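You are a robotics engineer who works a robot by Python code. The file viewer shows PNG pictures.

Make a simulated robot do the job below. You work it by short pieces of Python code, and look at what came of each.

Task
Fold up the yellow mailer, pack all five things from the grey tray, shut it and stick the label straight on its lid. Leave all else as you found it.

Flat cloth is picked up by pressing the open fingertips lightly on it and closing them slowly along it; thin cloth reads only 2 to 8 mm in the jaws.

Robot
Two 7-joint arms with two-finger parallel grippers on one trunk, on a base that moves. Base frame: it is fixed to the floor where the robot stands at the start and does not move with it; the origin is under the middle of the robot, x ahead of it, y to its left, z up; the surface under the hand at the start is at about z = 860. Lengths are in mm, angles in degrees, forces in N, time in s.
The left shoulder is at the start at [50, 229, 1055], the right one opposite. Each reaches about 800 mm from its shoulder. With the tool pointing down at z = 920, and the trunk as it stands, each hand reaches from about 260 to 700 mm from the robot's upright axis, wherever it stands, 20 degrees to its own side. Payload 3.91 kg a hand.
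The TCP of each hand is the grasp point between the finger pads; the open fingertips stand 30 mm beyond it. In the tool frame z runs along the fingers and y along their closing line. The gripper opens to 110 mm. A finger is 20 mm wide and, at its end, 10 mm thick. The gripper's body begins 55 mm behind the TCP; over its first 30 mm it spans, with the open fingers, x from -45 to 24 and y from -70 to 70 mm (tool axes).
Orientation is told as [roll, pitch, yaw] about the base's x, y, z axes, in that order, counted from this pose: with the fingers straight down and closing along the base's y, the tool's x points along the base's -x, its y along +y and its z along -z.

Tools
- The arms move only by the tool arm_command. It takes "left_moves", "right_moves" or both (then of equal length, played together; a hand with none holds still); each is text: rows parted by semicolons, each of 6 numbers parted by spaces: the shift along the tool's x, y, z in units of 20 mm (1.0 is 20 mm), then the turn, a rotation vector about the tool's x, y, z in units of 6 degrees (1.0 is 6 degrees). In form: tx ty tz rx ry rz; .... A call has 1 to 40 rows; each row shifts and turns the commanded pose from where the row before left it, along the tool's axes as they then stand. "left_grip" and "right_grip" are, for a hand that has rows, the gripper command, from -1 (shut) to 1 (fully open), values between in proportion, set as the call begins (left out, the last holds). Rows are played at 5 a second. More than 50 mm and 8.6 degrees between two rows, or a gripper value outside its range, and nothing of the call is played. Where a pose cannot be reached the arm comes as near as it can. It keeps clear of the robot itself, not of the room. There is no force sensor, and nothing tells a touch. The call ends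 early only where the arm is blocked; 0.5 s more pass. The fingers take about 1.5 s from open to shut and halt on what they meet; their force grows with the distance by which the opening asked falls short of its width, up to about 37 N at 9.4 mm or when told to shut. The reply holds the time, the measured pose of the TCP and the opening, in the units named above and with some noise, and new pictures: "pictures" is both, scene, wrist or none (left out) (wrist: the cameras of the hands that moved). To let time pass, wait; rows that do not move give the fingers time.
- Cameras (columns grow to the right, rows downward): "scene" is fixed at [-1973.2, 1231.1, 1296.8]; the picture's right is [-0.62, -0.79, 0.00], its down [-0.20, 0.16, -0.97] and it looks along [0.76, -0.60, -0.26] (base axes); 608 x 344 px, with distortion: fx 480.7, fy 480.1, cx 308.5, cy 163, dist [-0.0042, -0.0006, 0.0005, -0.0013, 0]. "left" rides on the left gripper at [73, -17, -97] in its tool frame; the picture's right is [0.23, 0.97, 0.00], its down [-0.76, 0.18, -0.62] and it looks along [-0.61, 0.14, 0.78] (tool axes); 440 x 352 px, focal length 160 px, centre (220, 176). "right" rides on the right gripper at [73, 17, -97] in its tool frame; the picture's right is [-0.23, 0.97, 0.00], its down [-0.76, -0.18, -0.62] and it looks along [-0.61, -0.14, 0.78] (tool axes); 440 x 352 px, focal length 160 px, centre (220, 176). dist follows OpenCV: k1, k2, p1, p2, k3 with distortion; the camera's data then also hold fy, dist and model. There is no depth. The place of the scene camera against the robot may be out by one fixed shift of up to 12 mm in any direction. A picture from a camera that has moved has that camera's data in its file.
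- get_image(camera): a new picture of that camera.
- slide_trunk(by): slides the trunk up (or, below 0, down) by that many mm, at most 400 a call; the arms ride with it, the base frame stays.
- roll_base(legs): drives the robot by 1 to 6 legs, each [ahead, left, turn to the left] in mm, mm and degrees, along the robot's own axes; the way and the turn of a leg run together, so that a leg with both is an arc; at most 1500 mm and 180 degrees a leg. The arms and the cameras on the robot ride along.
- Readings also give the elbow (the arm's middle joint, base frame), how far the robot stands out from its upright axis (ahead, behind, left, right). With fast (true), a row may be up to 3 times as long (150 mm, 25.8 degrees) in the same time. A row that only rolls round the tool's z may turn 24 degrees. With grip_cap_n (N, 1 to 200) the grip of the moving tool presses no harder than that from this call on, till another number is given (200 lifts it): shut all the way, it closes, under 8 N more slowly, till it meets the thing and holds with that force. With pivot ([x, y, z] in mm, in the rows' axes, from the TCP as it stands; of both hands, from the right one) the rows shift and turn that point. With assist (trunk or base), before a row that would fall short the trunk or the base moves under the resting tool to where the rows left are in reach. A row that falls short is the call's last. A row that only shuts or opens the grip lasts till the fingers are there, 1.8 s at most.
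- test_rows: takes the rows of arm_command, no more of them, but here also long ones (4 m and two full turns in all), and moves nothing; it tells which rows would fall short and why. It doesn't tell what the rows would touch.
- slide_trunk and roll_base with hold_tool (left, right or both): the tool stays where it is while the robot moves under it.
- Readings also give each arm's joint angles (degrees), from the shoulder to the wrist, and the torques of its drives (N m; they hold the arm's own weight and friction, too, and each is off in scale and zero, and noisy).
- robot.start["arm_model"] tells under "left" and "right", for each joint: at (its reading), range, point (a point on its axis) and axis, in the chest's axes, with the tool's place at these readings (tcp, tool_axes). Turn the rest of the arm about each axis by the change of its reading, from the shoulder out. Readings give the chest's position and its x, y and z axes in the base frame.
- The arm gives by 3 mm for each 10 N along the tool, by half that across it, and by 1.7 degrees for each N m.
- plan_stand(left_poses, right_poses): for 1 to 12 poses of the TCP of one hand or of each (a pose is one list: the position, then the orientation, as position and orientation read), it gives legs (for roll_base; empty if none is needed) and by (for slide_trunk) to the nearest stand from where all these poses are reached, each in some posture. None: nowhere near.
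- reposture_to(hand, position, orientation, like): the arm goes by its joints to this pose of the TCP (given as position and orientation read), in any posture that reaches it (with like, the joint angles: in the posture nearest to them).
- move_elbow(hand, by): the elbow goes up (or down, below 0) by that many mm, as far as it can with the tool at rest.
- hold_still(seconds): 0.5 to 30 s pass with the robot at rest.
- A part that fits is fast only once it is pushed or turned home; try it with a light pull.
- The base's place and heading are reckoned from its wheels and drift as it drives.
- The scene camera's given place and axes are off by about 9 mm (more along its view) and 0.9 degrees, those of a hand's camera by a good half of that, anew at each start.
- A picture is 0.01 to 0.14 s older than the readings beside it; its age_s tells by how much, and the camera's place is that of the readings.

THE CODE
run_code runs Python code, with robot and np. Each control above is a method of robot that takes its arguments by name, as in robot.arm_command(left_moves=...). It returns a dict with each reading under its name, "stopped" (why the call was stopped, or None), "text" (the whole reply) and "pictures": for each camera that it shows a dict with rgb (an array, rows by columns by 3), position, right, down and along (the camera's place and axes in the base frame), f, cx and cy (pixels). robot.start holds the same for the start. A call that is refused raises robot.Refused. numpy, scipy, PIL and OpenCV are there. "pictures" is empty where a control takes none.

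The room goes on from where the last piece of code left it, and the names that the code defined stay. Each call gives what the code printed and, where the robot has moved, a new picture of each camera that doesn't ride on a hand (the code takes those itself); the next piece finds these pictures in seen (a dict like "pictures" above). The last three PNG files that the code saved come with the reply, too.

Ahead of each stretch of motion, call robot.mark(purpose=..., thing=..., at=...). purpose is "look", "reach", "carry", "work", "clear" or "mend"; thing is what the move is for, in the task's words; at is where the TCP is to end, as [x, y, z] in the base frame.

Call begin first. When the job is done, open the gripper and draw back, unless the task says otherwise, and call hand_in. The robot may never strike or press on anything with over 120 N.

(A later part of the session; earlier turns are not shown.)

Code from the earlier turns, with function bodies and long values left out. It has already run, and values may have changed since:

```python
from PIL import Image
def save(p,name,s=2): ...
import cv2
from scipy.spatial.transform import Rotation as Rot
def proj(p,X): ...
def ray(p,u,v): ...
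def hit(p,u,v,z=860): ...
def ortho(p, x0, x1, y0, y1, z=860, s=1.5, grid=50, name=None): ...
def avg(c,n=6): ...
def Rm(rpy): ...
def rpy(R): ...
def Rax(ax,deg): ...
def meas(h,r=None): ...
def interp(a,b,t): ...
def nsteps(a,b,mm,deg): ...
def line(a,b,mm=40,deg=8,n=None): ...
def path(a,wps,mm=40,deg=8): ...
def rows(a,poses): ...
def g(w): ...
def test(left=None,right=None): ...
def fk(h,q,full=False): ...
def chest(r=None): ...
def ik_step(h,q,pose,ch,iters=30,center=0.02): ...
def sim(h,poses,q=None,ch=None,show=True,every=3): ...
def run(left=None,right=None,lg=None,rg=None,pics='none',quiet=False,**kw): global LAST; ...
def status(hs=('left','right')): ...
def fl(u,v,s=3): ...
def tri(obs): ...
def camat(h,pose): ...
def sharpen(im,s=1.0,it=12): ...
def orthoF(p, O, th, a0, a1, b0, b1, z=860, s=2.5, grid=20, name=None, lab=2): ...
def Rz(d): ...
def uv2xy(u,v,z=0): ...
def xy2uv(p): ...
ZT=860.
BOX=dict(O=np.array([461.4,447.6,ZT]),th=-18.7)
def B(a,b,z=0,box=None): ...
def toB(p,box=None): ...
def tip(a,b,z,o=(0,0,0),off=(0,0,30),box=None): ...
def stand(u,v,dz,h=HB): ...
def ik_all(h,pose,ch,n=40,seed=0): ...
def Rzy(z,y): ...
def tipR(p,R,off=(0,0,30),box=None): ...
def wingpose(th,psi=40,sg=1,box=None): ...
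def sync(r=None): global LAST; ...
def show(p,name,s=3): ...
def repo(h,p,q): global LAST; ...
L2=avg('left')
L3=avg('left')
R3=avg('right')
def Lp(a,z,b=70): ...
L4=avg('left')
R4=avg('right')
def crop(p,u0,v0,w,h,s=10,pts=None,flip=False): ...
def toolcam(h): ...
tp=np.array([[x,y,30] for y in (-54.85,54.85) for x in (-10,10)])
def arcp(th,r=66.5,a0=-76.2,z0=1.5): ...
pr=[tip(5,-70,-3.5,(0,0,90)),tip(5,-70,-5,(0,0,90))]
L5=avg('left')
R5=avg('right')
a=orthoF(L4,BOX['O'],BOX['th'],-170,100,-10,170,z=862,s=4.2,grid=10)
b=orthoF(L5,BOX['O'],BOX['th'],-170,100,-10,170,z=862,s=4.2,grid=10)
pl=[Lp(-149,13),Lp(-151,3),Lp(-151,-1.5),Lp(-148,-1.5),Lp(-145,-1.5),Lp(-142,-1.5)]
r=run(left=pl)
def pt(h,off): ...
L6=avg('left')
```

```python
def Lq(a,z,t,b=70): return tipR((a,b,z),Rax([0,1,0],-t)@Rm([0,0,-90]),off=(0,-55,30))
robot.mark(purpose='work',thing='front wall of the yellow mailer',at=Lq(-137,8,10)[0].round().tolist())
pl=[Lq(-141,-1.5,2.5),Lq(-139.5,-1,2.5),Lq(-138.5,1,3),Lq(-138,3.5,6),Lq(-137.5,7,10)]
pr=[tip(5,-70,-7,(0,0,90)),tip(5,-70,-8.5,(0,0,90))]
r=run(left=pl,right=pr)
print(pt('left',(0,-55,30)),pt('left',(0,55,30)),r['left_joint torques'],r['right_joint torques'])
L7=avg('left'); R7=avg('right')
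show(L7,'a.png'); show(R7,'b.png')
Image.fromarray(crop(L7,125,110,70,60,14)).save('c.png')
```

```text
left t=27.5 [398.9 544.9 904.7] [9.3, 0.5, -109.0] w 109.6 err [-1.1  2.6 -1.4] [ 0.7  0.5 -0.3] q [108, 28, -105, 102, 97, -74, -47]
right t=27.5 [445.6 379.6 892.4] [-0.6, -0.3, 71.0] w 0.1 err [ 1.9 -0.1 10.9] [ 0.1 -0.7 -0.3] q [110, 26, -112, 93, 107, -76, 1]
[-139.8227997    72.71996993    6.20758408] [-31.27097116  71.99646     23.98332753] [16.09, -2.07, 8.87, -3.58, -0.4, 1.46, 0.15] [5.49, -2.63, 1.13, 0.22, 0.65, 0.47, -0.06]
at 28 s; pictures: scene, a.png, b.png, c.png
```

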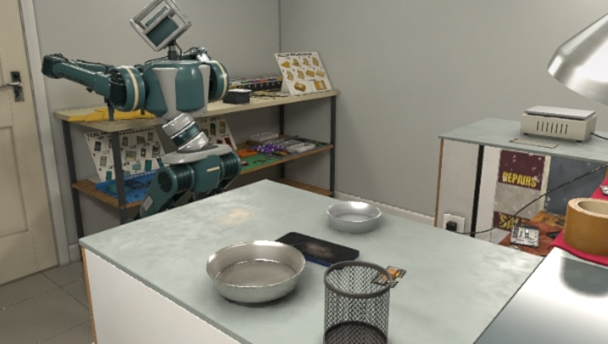

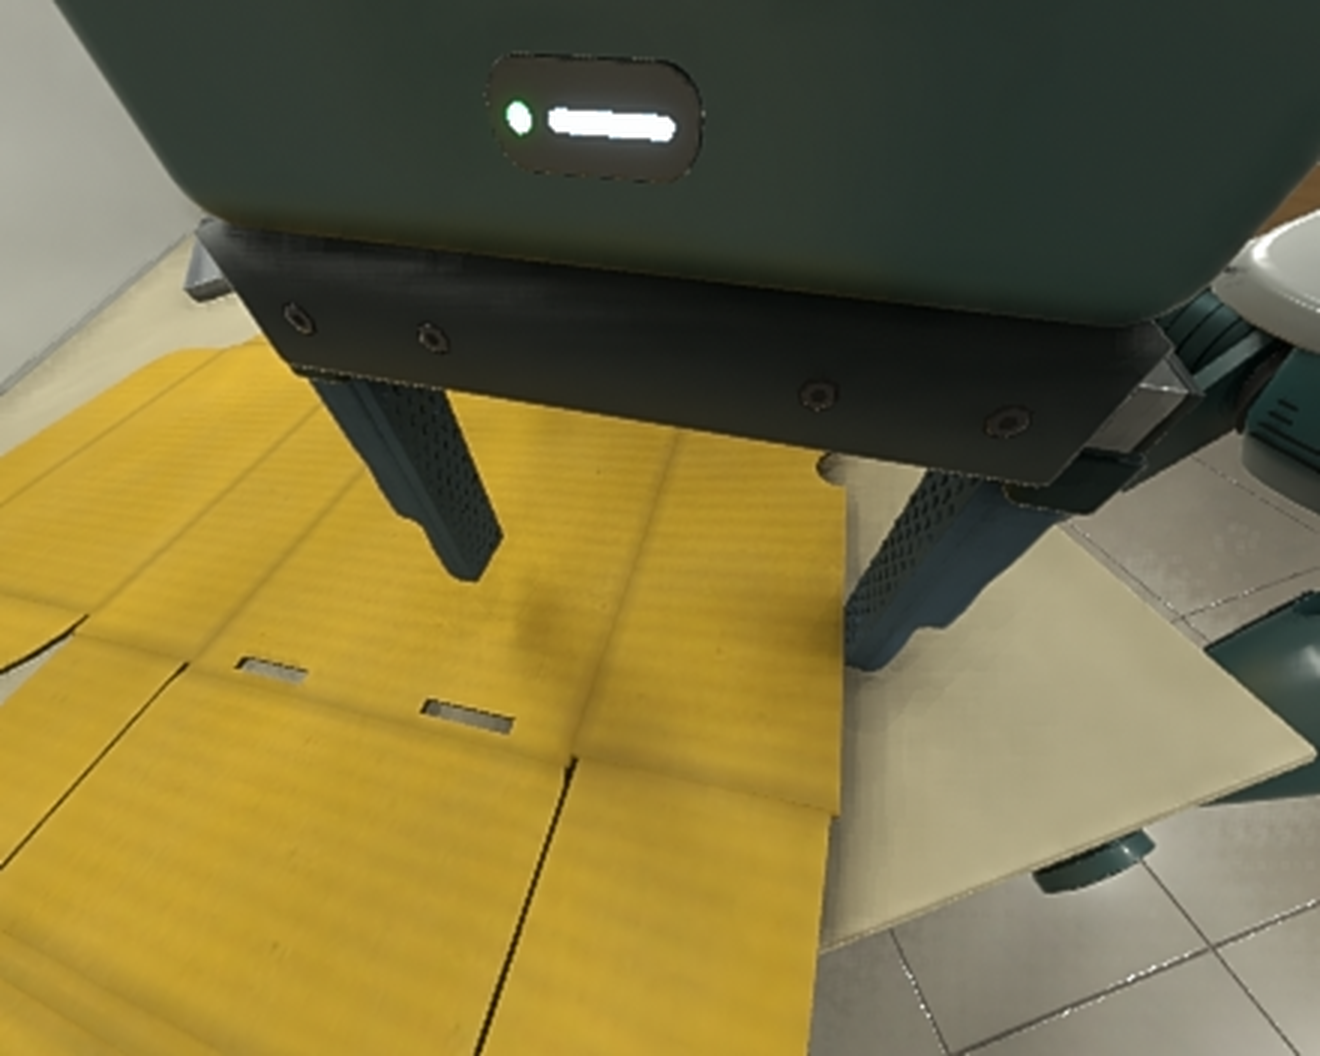

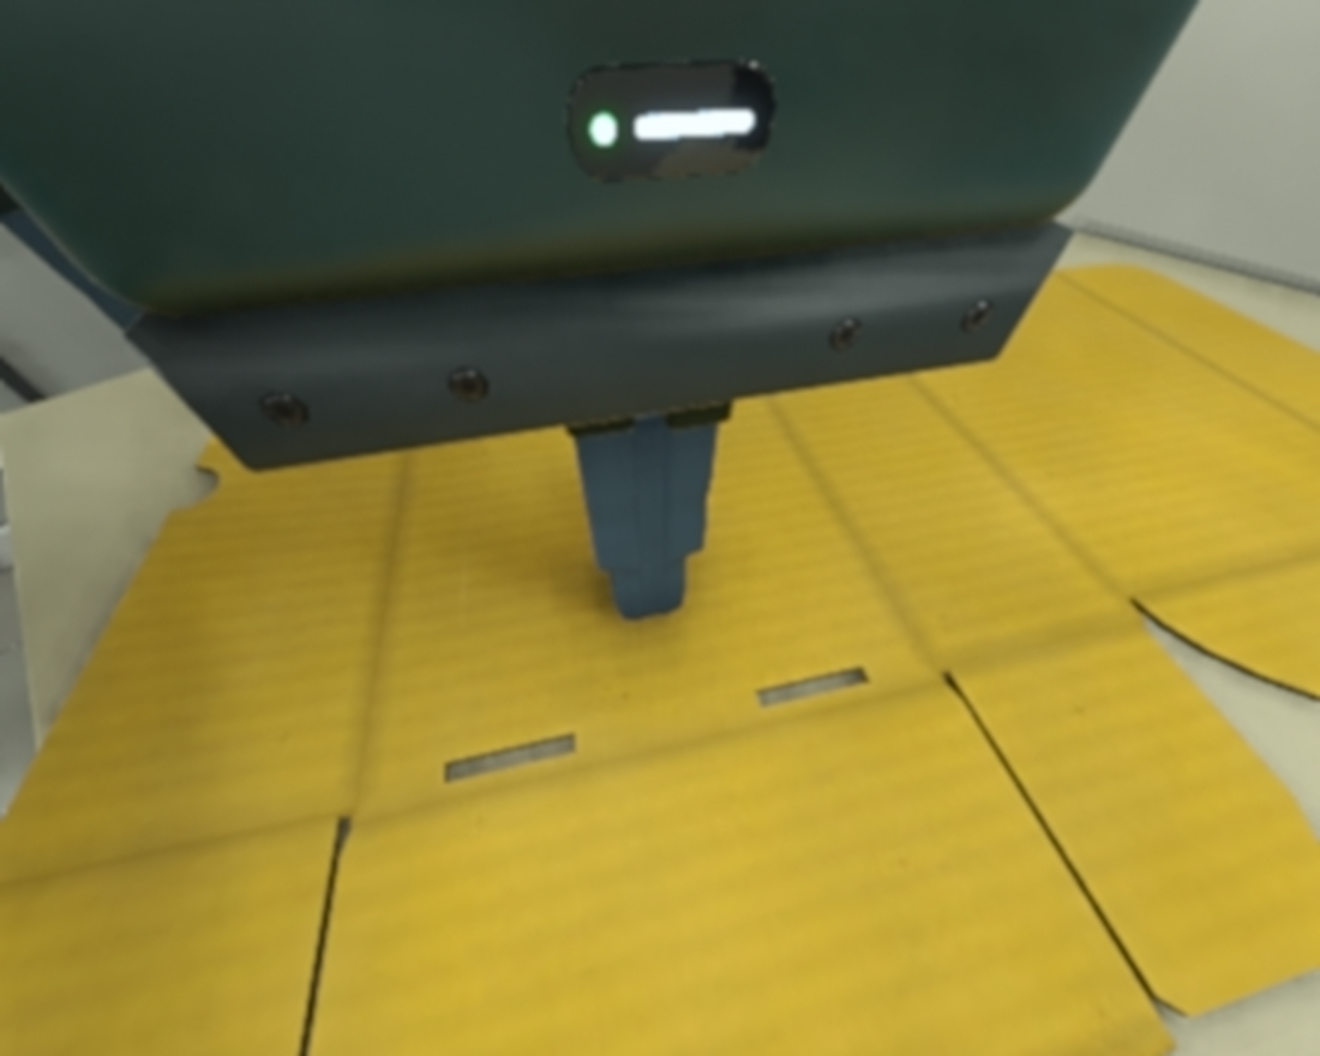

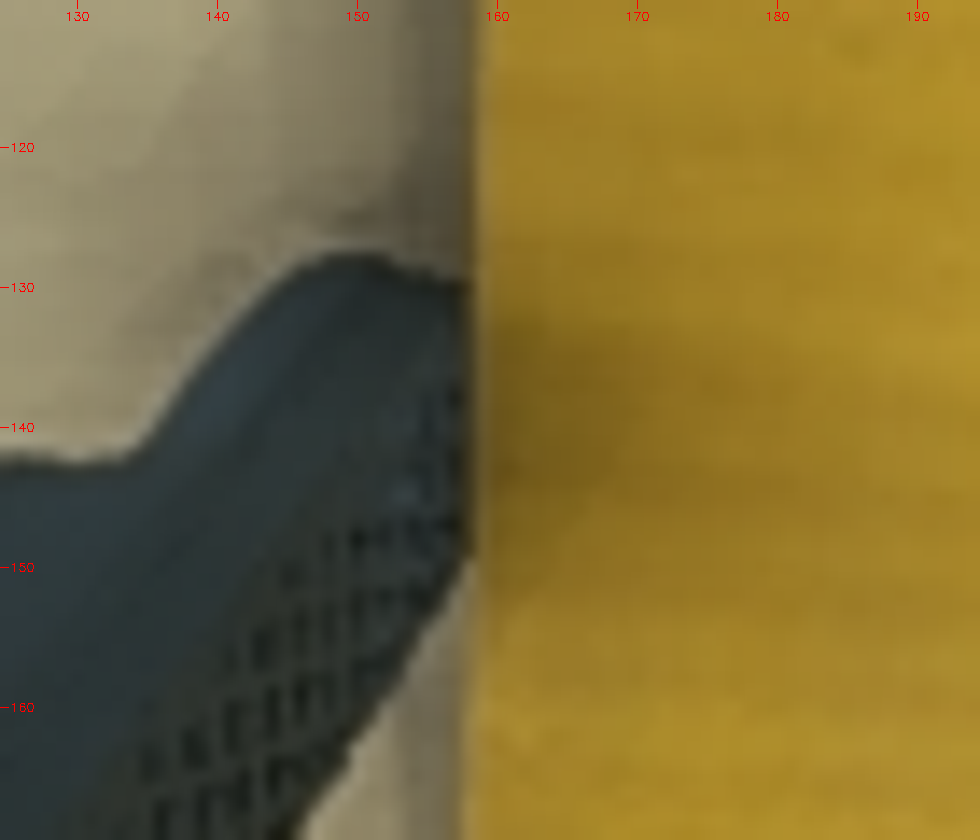

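```python
def Lar(th,r,t,a0=-70.3): return Lq(a0-r*np.cos(np.radians(th)),0.3+r*np.sin(np.radians(th)),t)
pl=[Lar(8,66.8,15),Lar(11,66,21),Lar(15,65,27),Lar(20,63,32),Lar(26,60,35),Lar(33,57,35),Lar(42,54,33)]
test(left=pl)
robot.mark(purpose='work',thing='front wall of the yellow mailer',at=pl[-1][0].round().tolist())
r=run(left=pl)
print(pt('left',(0,-55,30)),pt('left',(0,55,30)),r['left_joint torques'],r['right_joint torques'])
L8=avg('left'); R8=avg('right')
show(L8,'a.png'); show(R8,'b.png')
```

```text
every row is in reach
left t=29.3 [405.6 542.1 950.1] [32.3, 0.6, -109.3] w 109.6 err [-1.9  2.3 -1.4] [ 0.8  0.5 -0.6] q [112, 37, -104, 116, 79, -62, -35]
[-113.60341789   72.51339445   35.35576761] [-20.6361599   70.92425579  94.13130317] [13.43, -2.25, 8.23, -4.18, -1.04, 1.29, 0.17] [4.53, -2.99, 1.47, 1.39, 1.37, 0.37, -0.1]
at 29 s; pictures: scene, a.png, b.png
```

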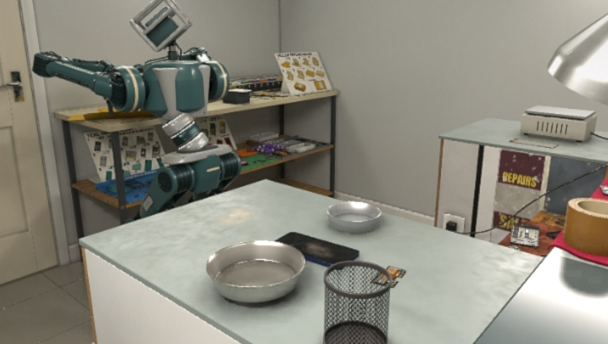

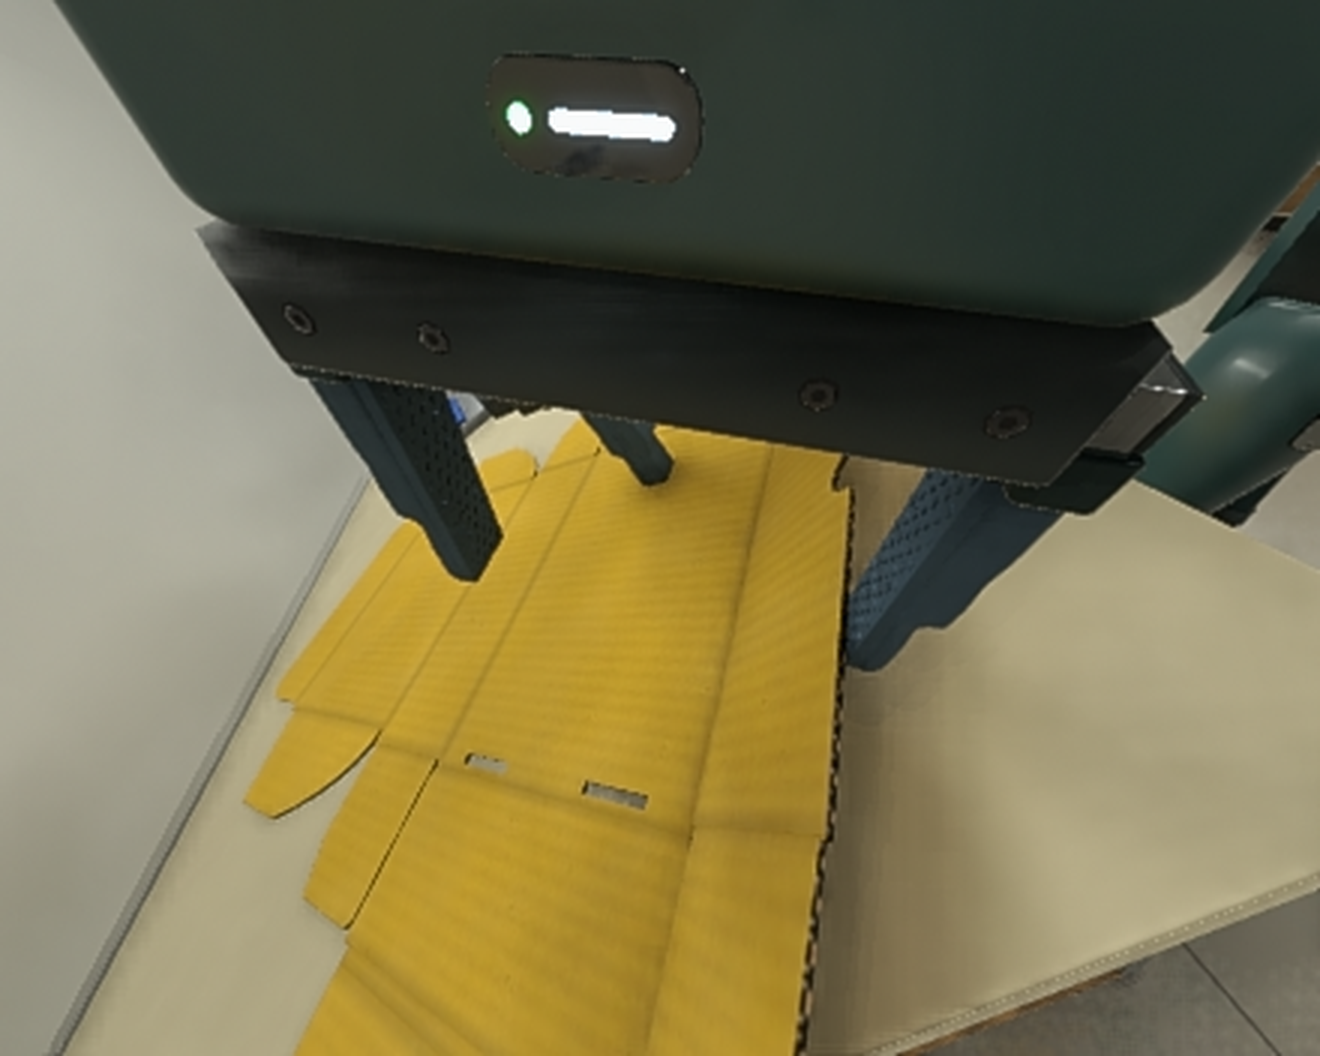

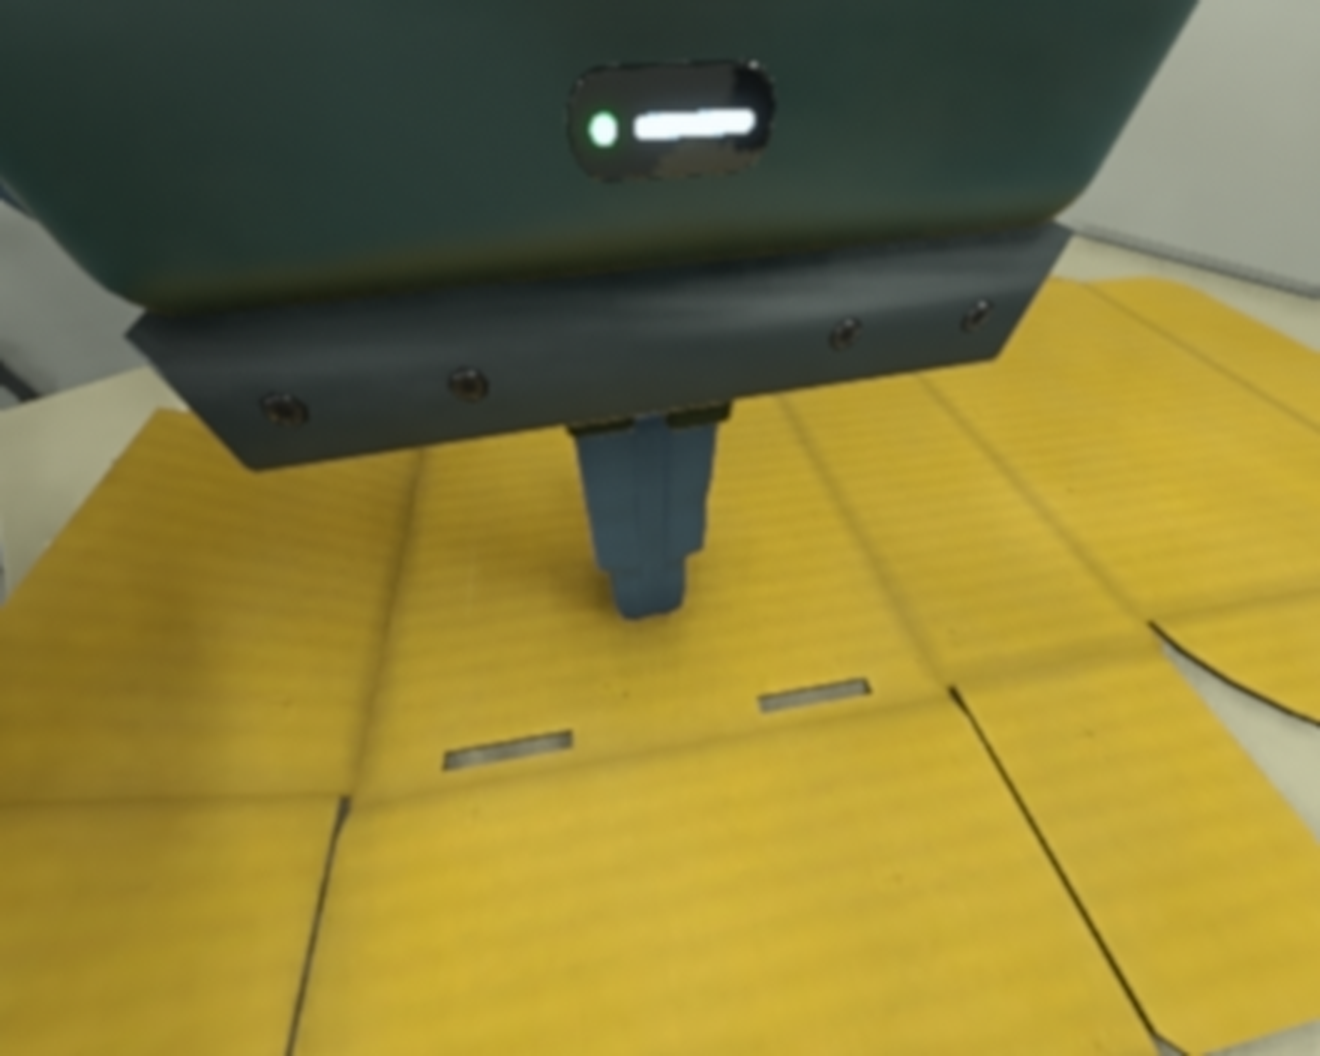

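```python
from scipy.optimize import least_squares
def yellow(rgb):
    f=rgb.astype(np.float32)+1; return (f[...,0]+f[...,1]-2*f[...,2])/(f[...,0]+f[...,1])
def slotpx(p,box,a,b,z=862.3,win=(28,12)):
    s=4; im=orthoF(p,box['O'],box['th'],a-win[0],a+win[0],b-win[1],b+win[1],z=z,s=s,grid=0).astype(np.float32)
    rb=im[...,0]-im[...,2]; w=np.clip(1-rb/np.percentile(rb,75),0,1)
    n,lab,st,cen=cv2.connectedComponentsWithStats((w>0.5*w.max()).astype(np.uint8))
    k=1+np.argmax(st[1:,4]); m=cv2.dilate((lab==k).astype(np.uint8),np.ones((5,5)))>0
    w=w*m; rr,cc=np.indices(w.shape)
    aa=a+win[0]-(w*rr).sum()/w.sum()/s; bb=b+win[1]-(w*cc).sum()/w.sum()/s
    return proj(p,B(aa,bb,z-box['O'][2],box))[0],(round(aa,1),round(bb,1),st[k,3]/s,st[k,2]/s)
BOX0=dict(O=BOX['O'].copy(),th=BOX['th'])
obs=[]
for nm,p,h,sl in (('L2',L2,'left',[(1,1),(-1,1),(1,-1),(-1,-1)]),('L3',L3,'left',[(1,1),(-1,1),(1,-1),(-1,-1)]),('L4',L4,'left',[(1,1),(-1,1)]),('R3',R3,'right',[(1,1),(-1,1),(1,-1),(-1,-1)]),('R4',R4,'right',[(1,-1),(-1,-1)])):
    for sa,sb in sl:
        uv,info=slotpx(p,BOX0,sa*40.5,sb*111+(3 if h=='right' else 0)); print(nm,sa,sb,info); obs.append((p,h,sa,sb,uv))
for nm,p,h,sl,th in (('L8',L8,'left',[(1,1),(-1,1)],-6),('R8',R8,'right',[(1,-1),(-1,-1)],-6)):
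    orthoF(p,BOX0['O'],BOX0['th'],-170,160,-200,200,z=862.3,s=3,grid=10,name=nm+'.png')
```

```text
L2 1 1 (np.float64(40.1), np.float64(110.9), np.float64(32.0), np.float64(6.0))
L2 -1 1 (np.float64(-40.8), np.float64(110.8), np.float64(32.0), np.float64(5.75))
L2 1 -1 (np.float64(40.7), np.float64(-112.9), np.float64(32.0), np.float64(10.25))
L2 -1 -1 (np.float64(-42.0), np.float64(-112.5), np.float64(31.0), np.float64(10.25))
L3 1 1 (np.float64(40.0), np.float64(112.6), np.float64(31.75), np.float64(6.0))
L3 -1 1 (np.float64(-40.1), np.float64(112.5), np.float64(31.5), np.float64(5.75))
L3 1 -1 (np.float64(40.5), np.float64(-109.3), np.float64(30.5), np.float64(10.0))
L3 -1 -1 (np.float64(-41.4), np.float64(-109.1), np.float64(31.75), np.float64(10.25))
L4 1 1 (np.float64(40.8), np.float64(112.1), np.float64(31.75), np.float64(5.0))
L4 -1 1 (np.float64(-40.2), np.float64(111.9), np.float64(31.5), np.float64(4.5))
R3 1 1 (np.float64(35.5), np.float64(112.4), np.float64(32.75), np.float64(11.75))
R3 -1 1 (np.float64(-43.8), np.float64(111.0), np.float64(30.5), np.float64(10.75))
R3 1 -1 (np.float64(40.0), np.float64(-107.3), np.float64(31.25), np.float64(5.75))
R3 -1 -1 (np.float64(-40.0), np.float64(-108.9), np.float64(31.5), np.float64(5.5))
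R4 1 -1 (np.float64(38.6), np.float64(-105.8), np.float64(31.0), np.float64(5.0))
R4 -1 -1 (np.float64(-41.0), np.float64(-107.3), np.float64(31.25), np.float64(4.75))
at 29 s; pictures: L8.png, R8.png
```

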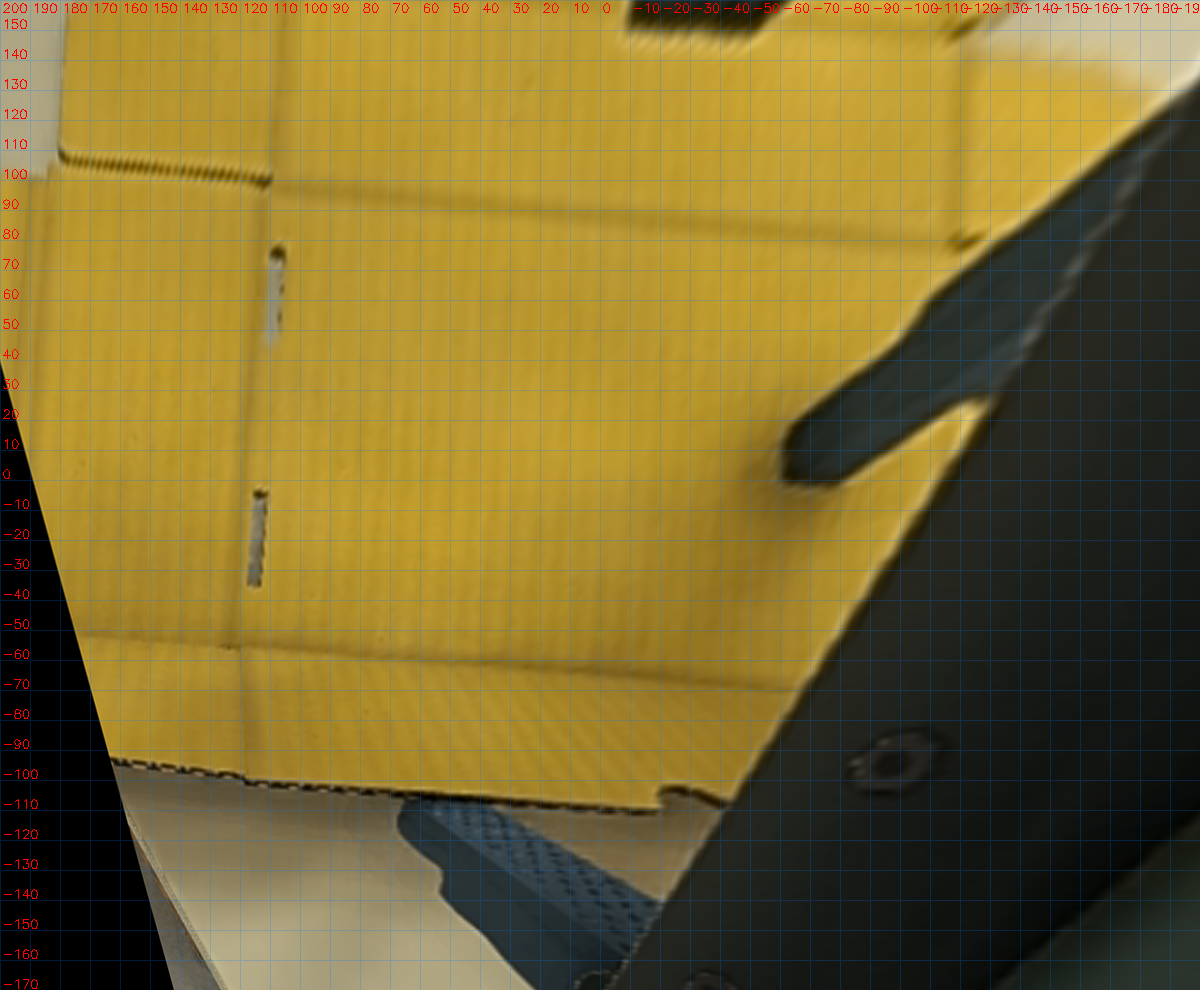

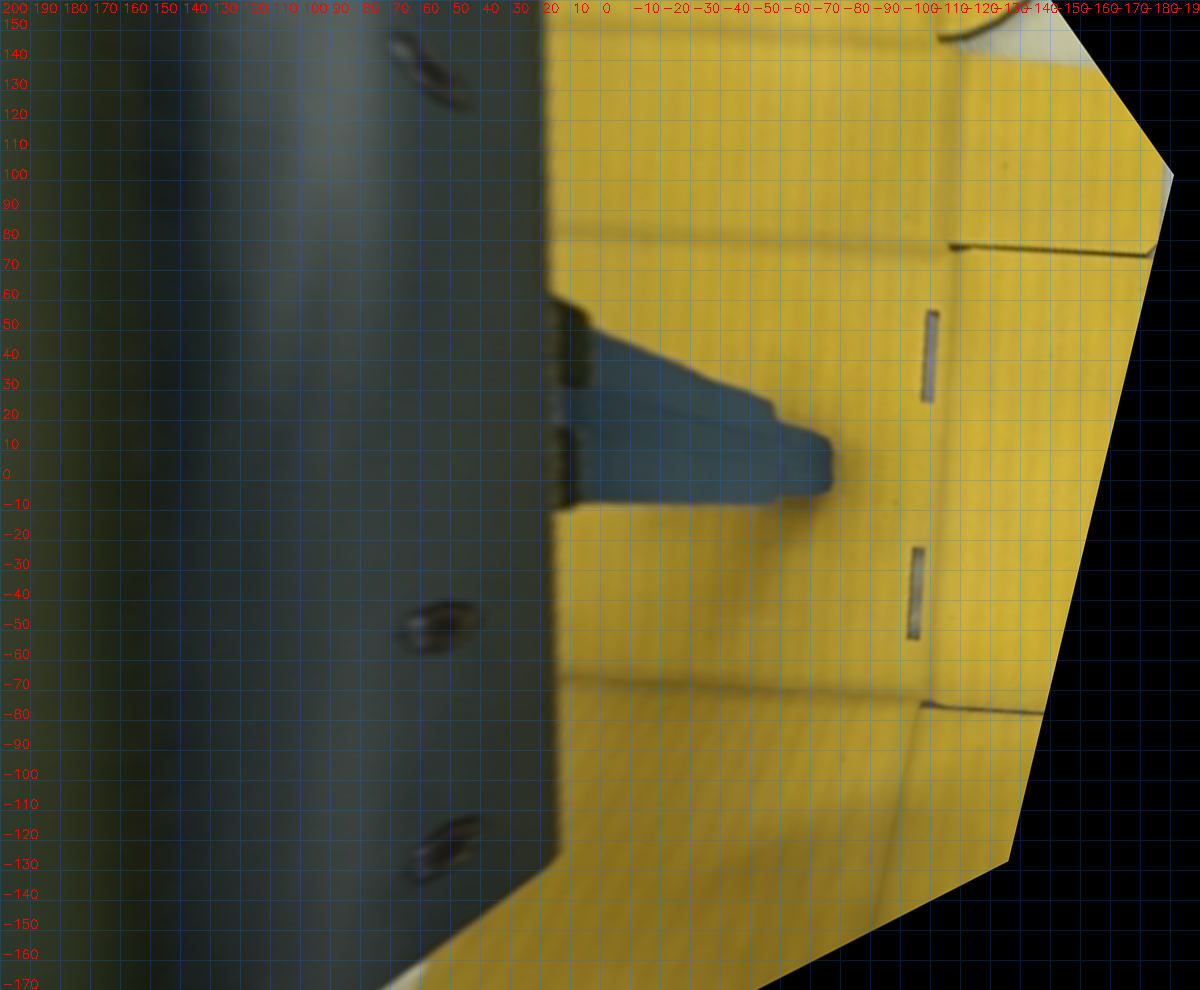

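```python
def corr(p,h,x=None):
    x=CAL[h] if x is None else x
    Rc=np.array([p['right'],p['down'],p['along']]).T
    q=dict(p); q['position']=p['position']+Rc@x[:3]; R2=Rc@Rot.from_rotvec(np.radians(x[3:6])).as_matrix()
    q['right'],q['down'],q['along']=R2.T; return q
fing={'left':[(158.1,140.5),(275.95,164.95)],'right':[(168.65,166.35),(285.8,142.3)]}
def res(x):
    cal={'left':x[:6],'right':x[6:12]}; bx=dict(O=np.array([x[12],x[13],ZT]),th=x[14]); sa_,sb_=x[15:17]; r=[]
    for p,h,sa,sb,uv in obs:
        r+=list((proj(corr(p,h,cal[h]),B(sa*sa_,sb*sb_,2.3,bx))[0]-uv)/0.7)
    for h in cal:
        uv=proj(corr(toolcam(h),h,cal[h]),tp)[0]; r+=list(((uv[[0,2]]+uv[[1,3]])/2-np.array(fing[h])).ravel()/0.3)
        r+=list(cal[h][:3]/3)+list(cal[h][3:]/0.5)
    return np.array(r)
s=least_squares(res,np.r_[np.zeros(12),BOX0['O'][:2],BOX0['th'],40.5,111.3]); print(s.x.round(2)); print(s.fun.round(1))
CAL={'left':s.x[:6],'right':s.x[6:12]}
def pic(h,n=5): return corr(avg(h,n),h)
# mailer model: panels as polygons in flat coords, with parent and hinge
def mir(P_): return [(a,-b) for a,b in P_]
HA=76.2;HBb=117.5;EB=115.3
PAN={}
PAN['base']=(None,None,[(-HA,-HBb),(HA,-HBb),(HA,HBb),(-HA,HBb)])
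PAN['F']=('base',((-HA,0),(0,1)),[(-HA,-EB),(-146,-EB),(-146,-11),(-136,0),(-146,11),(-146,EB),(-HA,EB)])
PAN['K']=('base',((HA,0),(0,-1)),[(HA,-EB),(146.5,-EB),(146.5,EB),(HA,EB)])
PAN['lid']=('K',((146.5,0),(0,-1)),[(146.5,-106),(294,-106),(294,106),(146.5,106)])
PAN['T']=('lid',((294,0),(0,-1)),[(294,-103),(340,-102),(352,-96),(356,-85),(356,85),(352,96),(340,102),(294,103)])
ear=[(79,EB),(79,186),(130,186),(141.5,163),(144.5,EB)]
wing=[(149,106),(153,122),(166,138),(188,155),(212,168),(268,168),(288,106)]
for s_,n in ((1,'L'),(-1,'R')):
    f=(lambda P_:P_) if s_>0 else mir
    PAN['eF'+n]=('F',((0,s_*EB),(s_,0)),f([(-a,b) for a,b in ear]))
    PAN['eK'+n]=('K',((0,s_*EB),(s_,0)),f(ear))
    PAN['o'+n]=('base',((0,s_*HBb),(s_,0)),f([(-77.5,HBb),(-77.5,187),(77.5,187),(77.5,HBb)]))
    PAN['s'+n]=('o'+n,((0,s_*187),(s_,0)),f([(-73.5,187),(-73.5,194),(73.5,194),(73.5,187)]))
    PAN['i'+n]=('s'+n,((0,s_*194),(s_,0)),f([(-73.5,194),(-71.5,262),(-55,262),(-54,264.5),(-27,264.5),(-26,262),(26,262),(27,264.5),(54,264.5),(55,262),(71.5,262),(73.5,194)]))
    PAN['w'+n]=('lid',((0,s_*106),(s_,0)),f(wing))
    for sa in (1,-1): PAN['slot%s%d'%(n,sa)]=('base',None,f([(sa*24.7,108.8),(sa*56.3,108.8),(sa*56.3,113.6),(sa*24.7,113.6)]))
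ZH=1.5
def ptf(name,ang):
    par,hg,_=PAN[name]
    if par is None: return np.eye(3),np.zeros(3)
    R,t=ptf(par,ang)
    if hg is None: return R,t
    p=np.array([*hg[0],ZH]); Ri=Rax([*hg[1],0],ang.get(name,0)+1e-9)
    return R@Ri,R@(p-Ri@p)+t
def ppt(name,ang,a,b,dz=0):
    R,t=ptf(name,ang); return R@np.array([a,b,ZH+dz])+t
def ppoly(name,ang,dz=0):
    R,t=ptf(name,ang); return np.array([[a,b,ZH+dz] for a,b in PAN[name][2]])@R.T+t
def toW(X,box=None):
    box=box or BOX; return np.asarray(X)@Rz(box['th']).T+box['O']
def overlay(p,ang,box=None,name=None,s=3,only=None,flip=True,col=(255,0,60),dz=0.8):
    im=np.array(Image.fromarray(p['rgb']).resize((p['rgb'].shape[1]*s,p['rgb'].shape[0]*s),Image.LANCZOS)); ov=im.copy()
    for n in PAN:
        if only and n not in only: continue
        X=toW(ppoly(n,ang,dz),box)
        for i in range(len(X)):
            seg=np.linspace(X[i],X[(i+1)%len(X)],12); uv,z=proj(p,seg); ok=(z>15)&(np.abs(uv).max(1)<2000)
            if ok.sum()>1: cv2.polylines(ov,[((uv[ok]+.5)*s*8-4).astype(np.int32)],False,col,1,cv2.LINE_AA,3)
    im=cv2.addWeighted(im,0.3,ov,0.7,0)
    if flip: im=np.ascontiguousarray(im[::-1,::-1])
    if name: Image.fromarray(im).save(name)
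    return im
def fitbox(views,box,z=862.3):
    ob=[]
    for p,sl in views:
        for sa,sb in sl:
            uv,info=slotpx(p,box,sa*40.5,sb*111.2,z); ob.append((p,sa,sb,uv)); print(sa,sb,[float(i) for i in info])
    def r(x):
        bx=dict(O=np.array([x[0],x[1],ZT]),th=x[2]); return np.concatenate([proj(p,B(sa*40.5,sb*111.2,z-ZT,bx))[0]-uv for p,sa,sb,uv in ob])
    s=least_squares(r,[*box['O'][:2],box['th']]); print('fit',s.x.round(1),s.fun.round(1))
    return dict(O=np.array([s.x[0],s.x[1],ZT]),th=s.x[2])
L8c=corr(L8,'left');R8c=corr(R8,'right')
BOX1=fitbox([(L8c,[(1,1),(-1,1)]),(R8c,[(1,-1),(-1,-1)])],dict(O=B(10,0,0,BOX0),th=-23.5))
overlay(L8c,{'F':34},BOX1,'a.png'); overlay(R8c,{'F':34},BOX1,'b.png');
```

```text
[-1.4400e+00  8.0000e-02  6.9000e-01  7.0000e-02  5.0000e-01 -2.5000e-01
 -4.2000e+00 -2.3200e+00 -1.3800e+00 -4.3000e-01  1.1000e-01  3.7000e-01
  4.6267e+02  4.4892e+02 -1.8080e+01  4.0170e+01  1.1090e+02]
[ 0.3 -1.   0.7 -0.8  0.5 -1.   1.6 -0.5 -0.6  0.7 -0.7  0.8 -0.3  0.4
  0.7  0.9 -0.7 -0.2  0.5  0.1 -0.2  0.3  0.1  0.2  0.6  0.1  1.1  0.5
 -1.1 -0.3  0.6 -0.2 -0.2 -0.4 -0.1  0.6 -0.5  0.   0.2  0.1  1.  -0.5
  0.2  0.2 -0.5 -0.3 -1.4 -0.8 -0.5 -0.9  0.2  0.7]
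1 1 [41.5, 113.2, 32.75, 5.75]
-1 1 [-39.6, 111.5, 31.75, 5.25]
1 -1 [43.5, -109.5, 30.75, 5.25]
-1 -1 [-35.4, -111.1, 30.75, 5.0]
fit [473.5 444.4 -22.6] [-0.2  0.1 -0.1 -0.1 -1.4  0.3  1.2  0.3]
at 29 s; pictures: a.png, b.png
```

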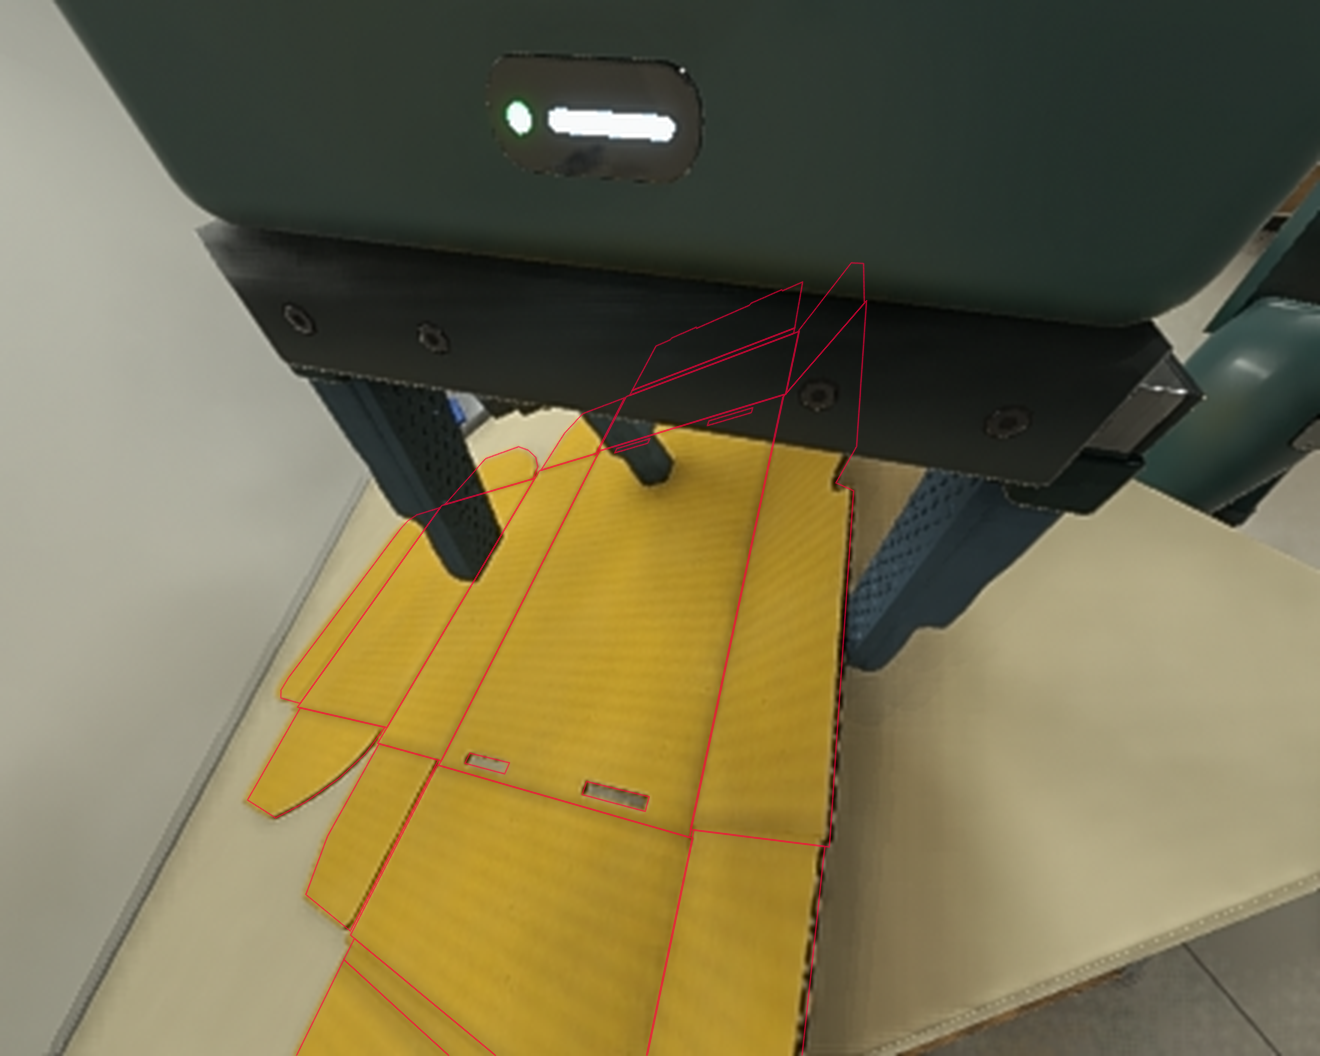

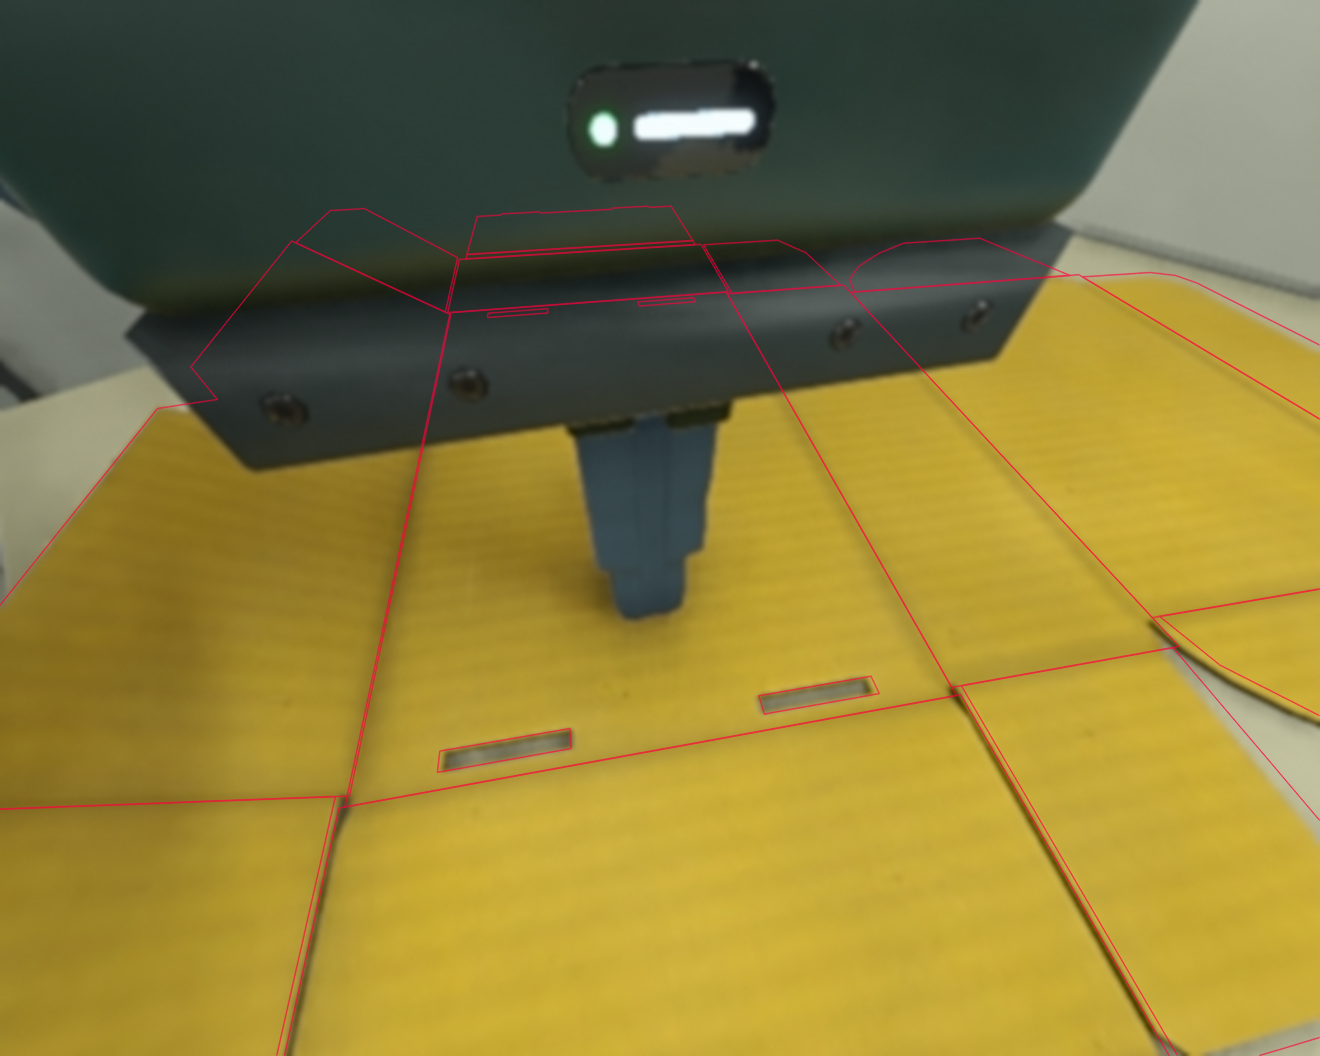

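```python
BOX=BOX1
print(pt('left',(0,-55,30)),pt('right',(0,0,30)))
def Lw(th,r,t,b=71):
    p=ppt('F',{'F':th},-HA-r,b,-1.0); return Lq(p[0],p[2],t,b)
pl=[Lw(48,60,33),Lw(58,60,32),Lw(68,59,27),Lw(78,58,21),Lw(88,58,14),Lw(98,58,7),Lw(106,58,2),Lw(112,58,0),Lw(112,58,0)]
test(left=pl)
robot.mark(purpose='work',thing='front wall of the yellow mailer',at=pl[-1][0].round().tolist())
r=run(left=pl)
print(pt('left',(0,-55,30)),r['left_joint torques'],r['right_joint torques'])
L9=pic('left'); R9=pic('right')
r=run(left=[Lw(100,58,2),Lw(88,58,5),Lw(78,60,8)])
print(pt('left',(0,-55,30)),r['left_joint torques'],r['right_joint torques'])
L10=pic('left'); R10=pic('right')
overlay(L9,{'F':112},BOX,'a.png'); overlay(L10,{'F':90},BOX,'b.png');overlay(R10,{'F':90},BOX,'c.png');
```

```text
[-130.69182184   62.91951958   35.35576761] [  1.04451808 -69.37797846   3.50365529]
every row is in reach
left t=31.5 [499.7 511.8 947.7] [-0.4, -0.2, -112.8] w 109.6 err [-0.7  1.7  2. ] [-0.   0.4 -0.2] q [105, 5, -102, 56, 109, -90, -73]
[-56.93804798  72.36049129  58.08488082] [16.5, -0.27, 5.34, -2.45, -0.31, 0.73, 0.01] [4.65, -2.0, 0.56, 1.75, 1.59, -0.62, -0.02]
left t=32.5 [463.1 525.5 957. ] [8.2, -0.1, -112.4] w 109.6 err [-1.4  0.4 -0.3] [-0.2 -0.1  0.2] q [110, 18, -102, 80, 106, -80, -62]
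[-90.94298795  70.6217461   59.46217889] [17.12, -0.97, 7.02, -2.65, -0.19, 0.16, 0.02] [4.63, -2.23, 0.27, 1.42, 1.43, -0.6, 0.0]
at 33 s; pictures: scene, a.png, b.png, c.png
```

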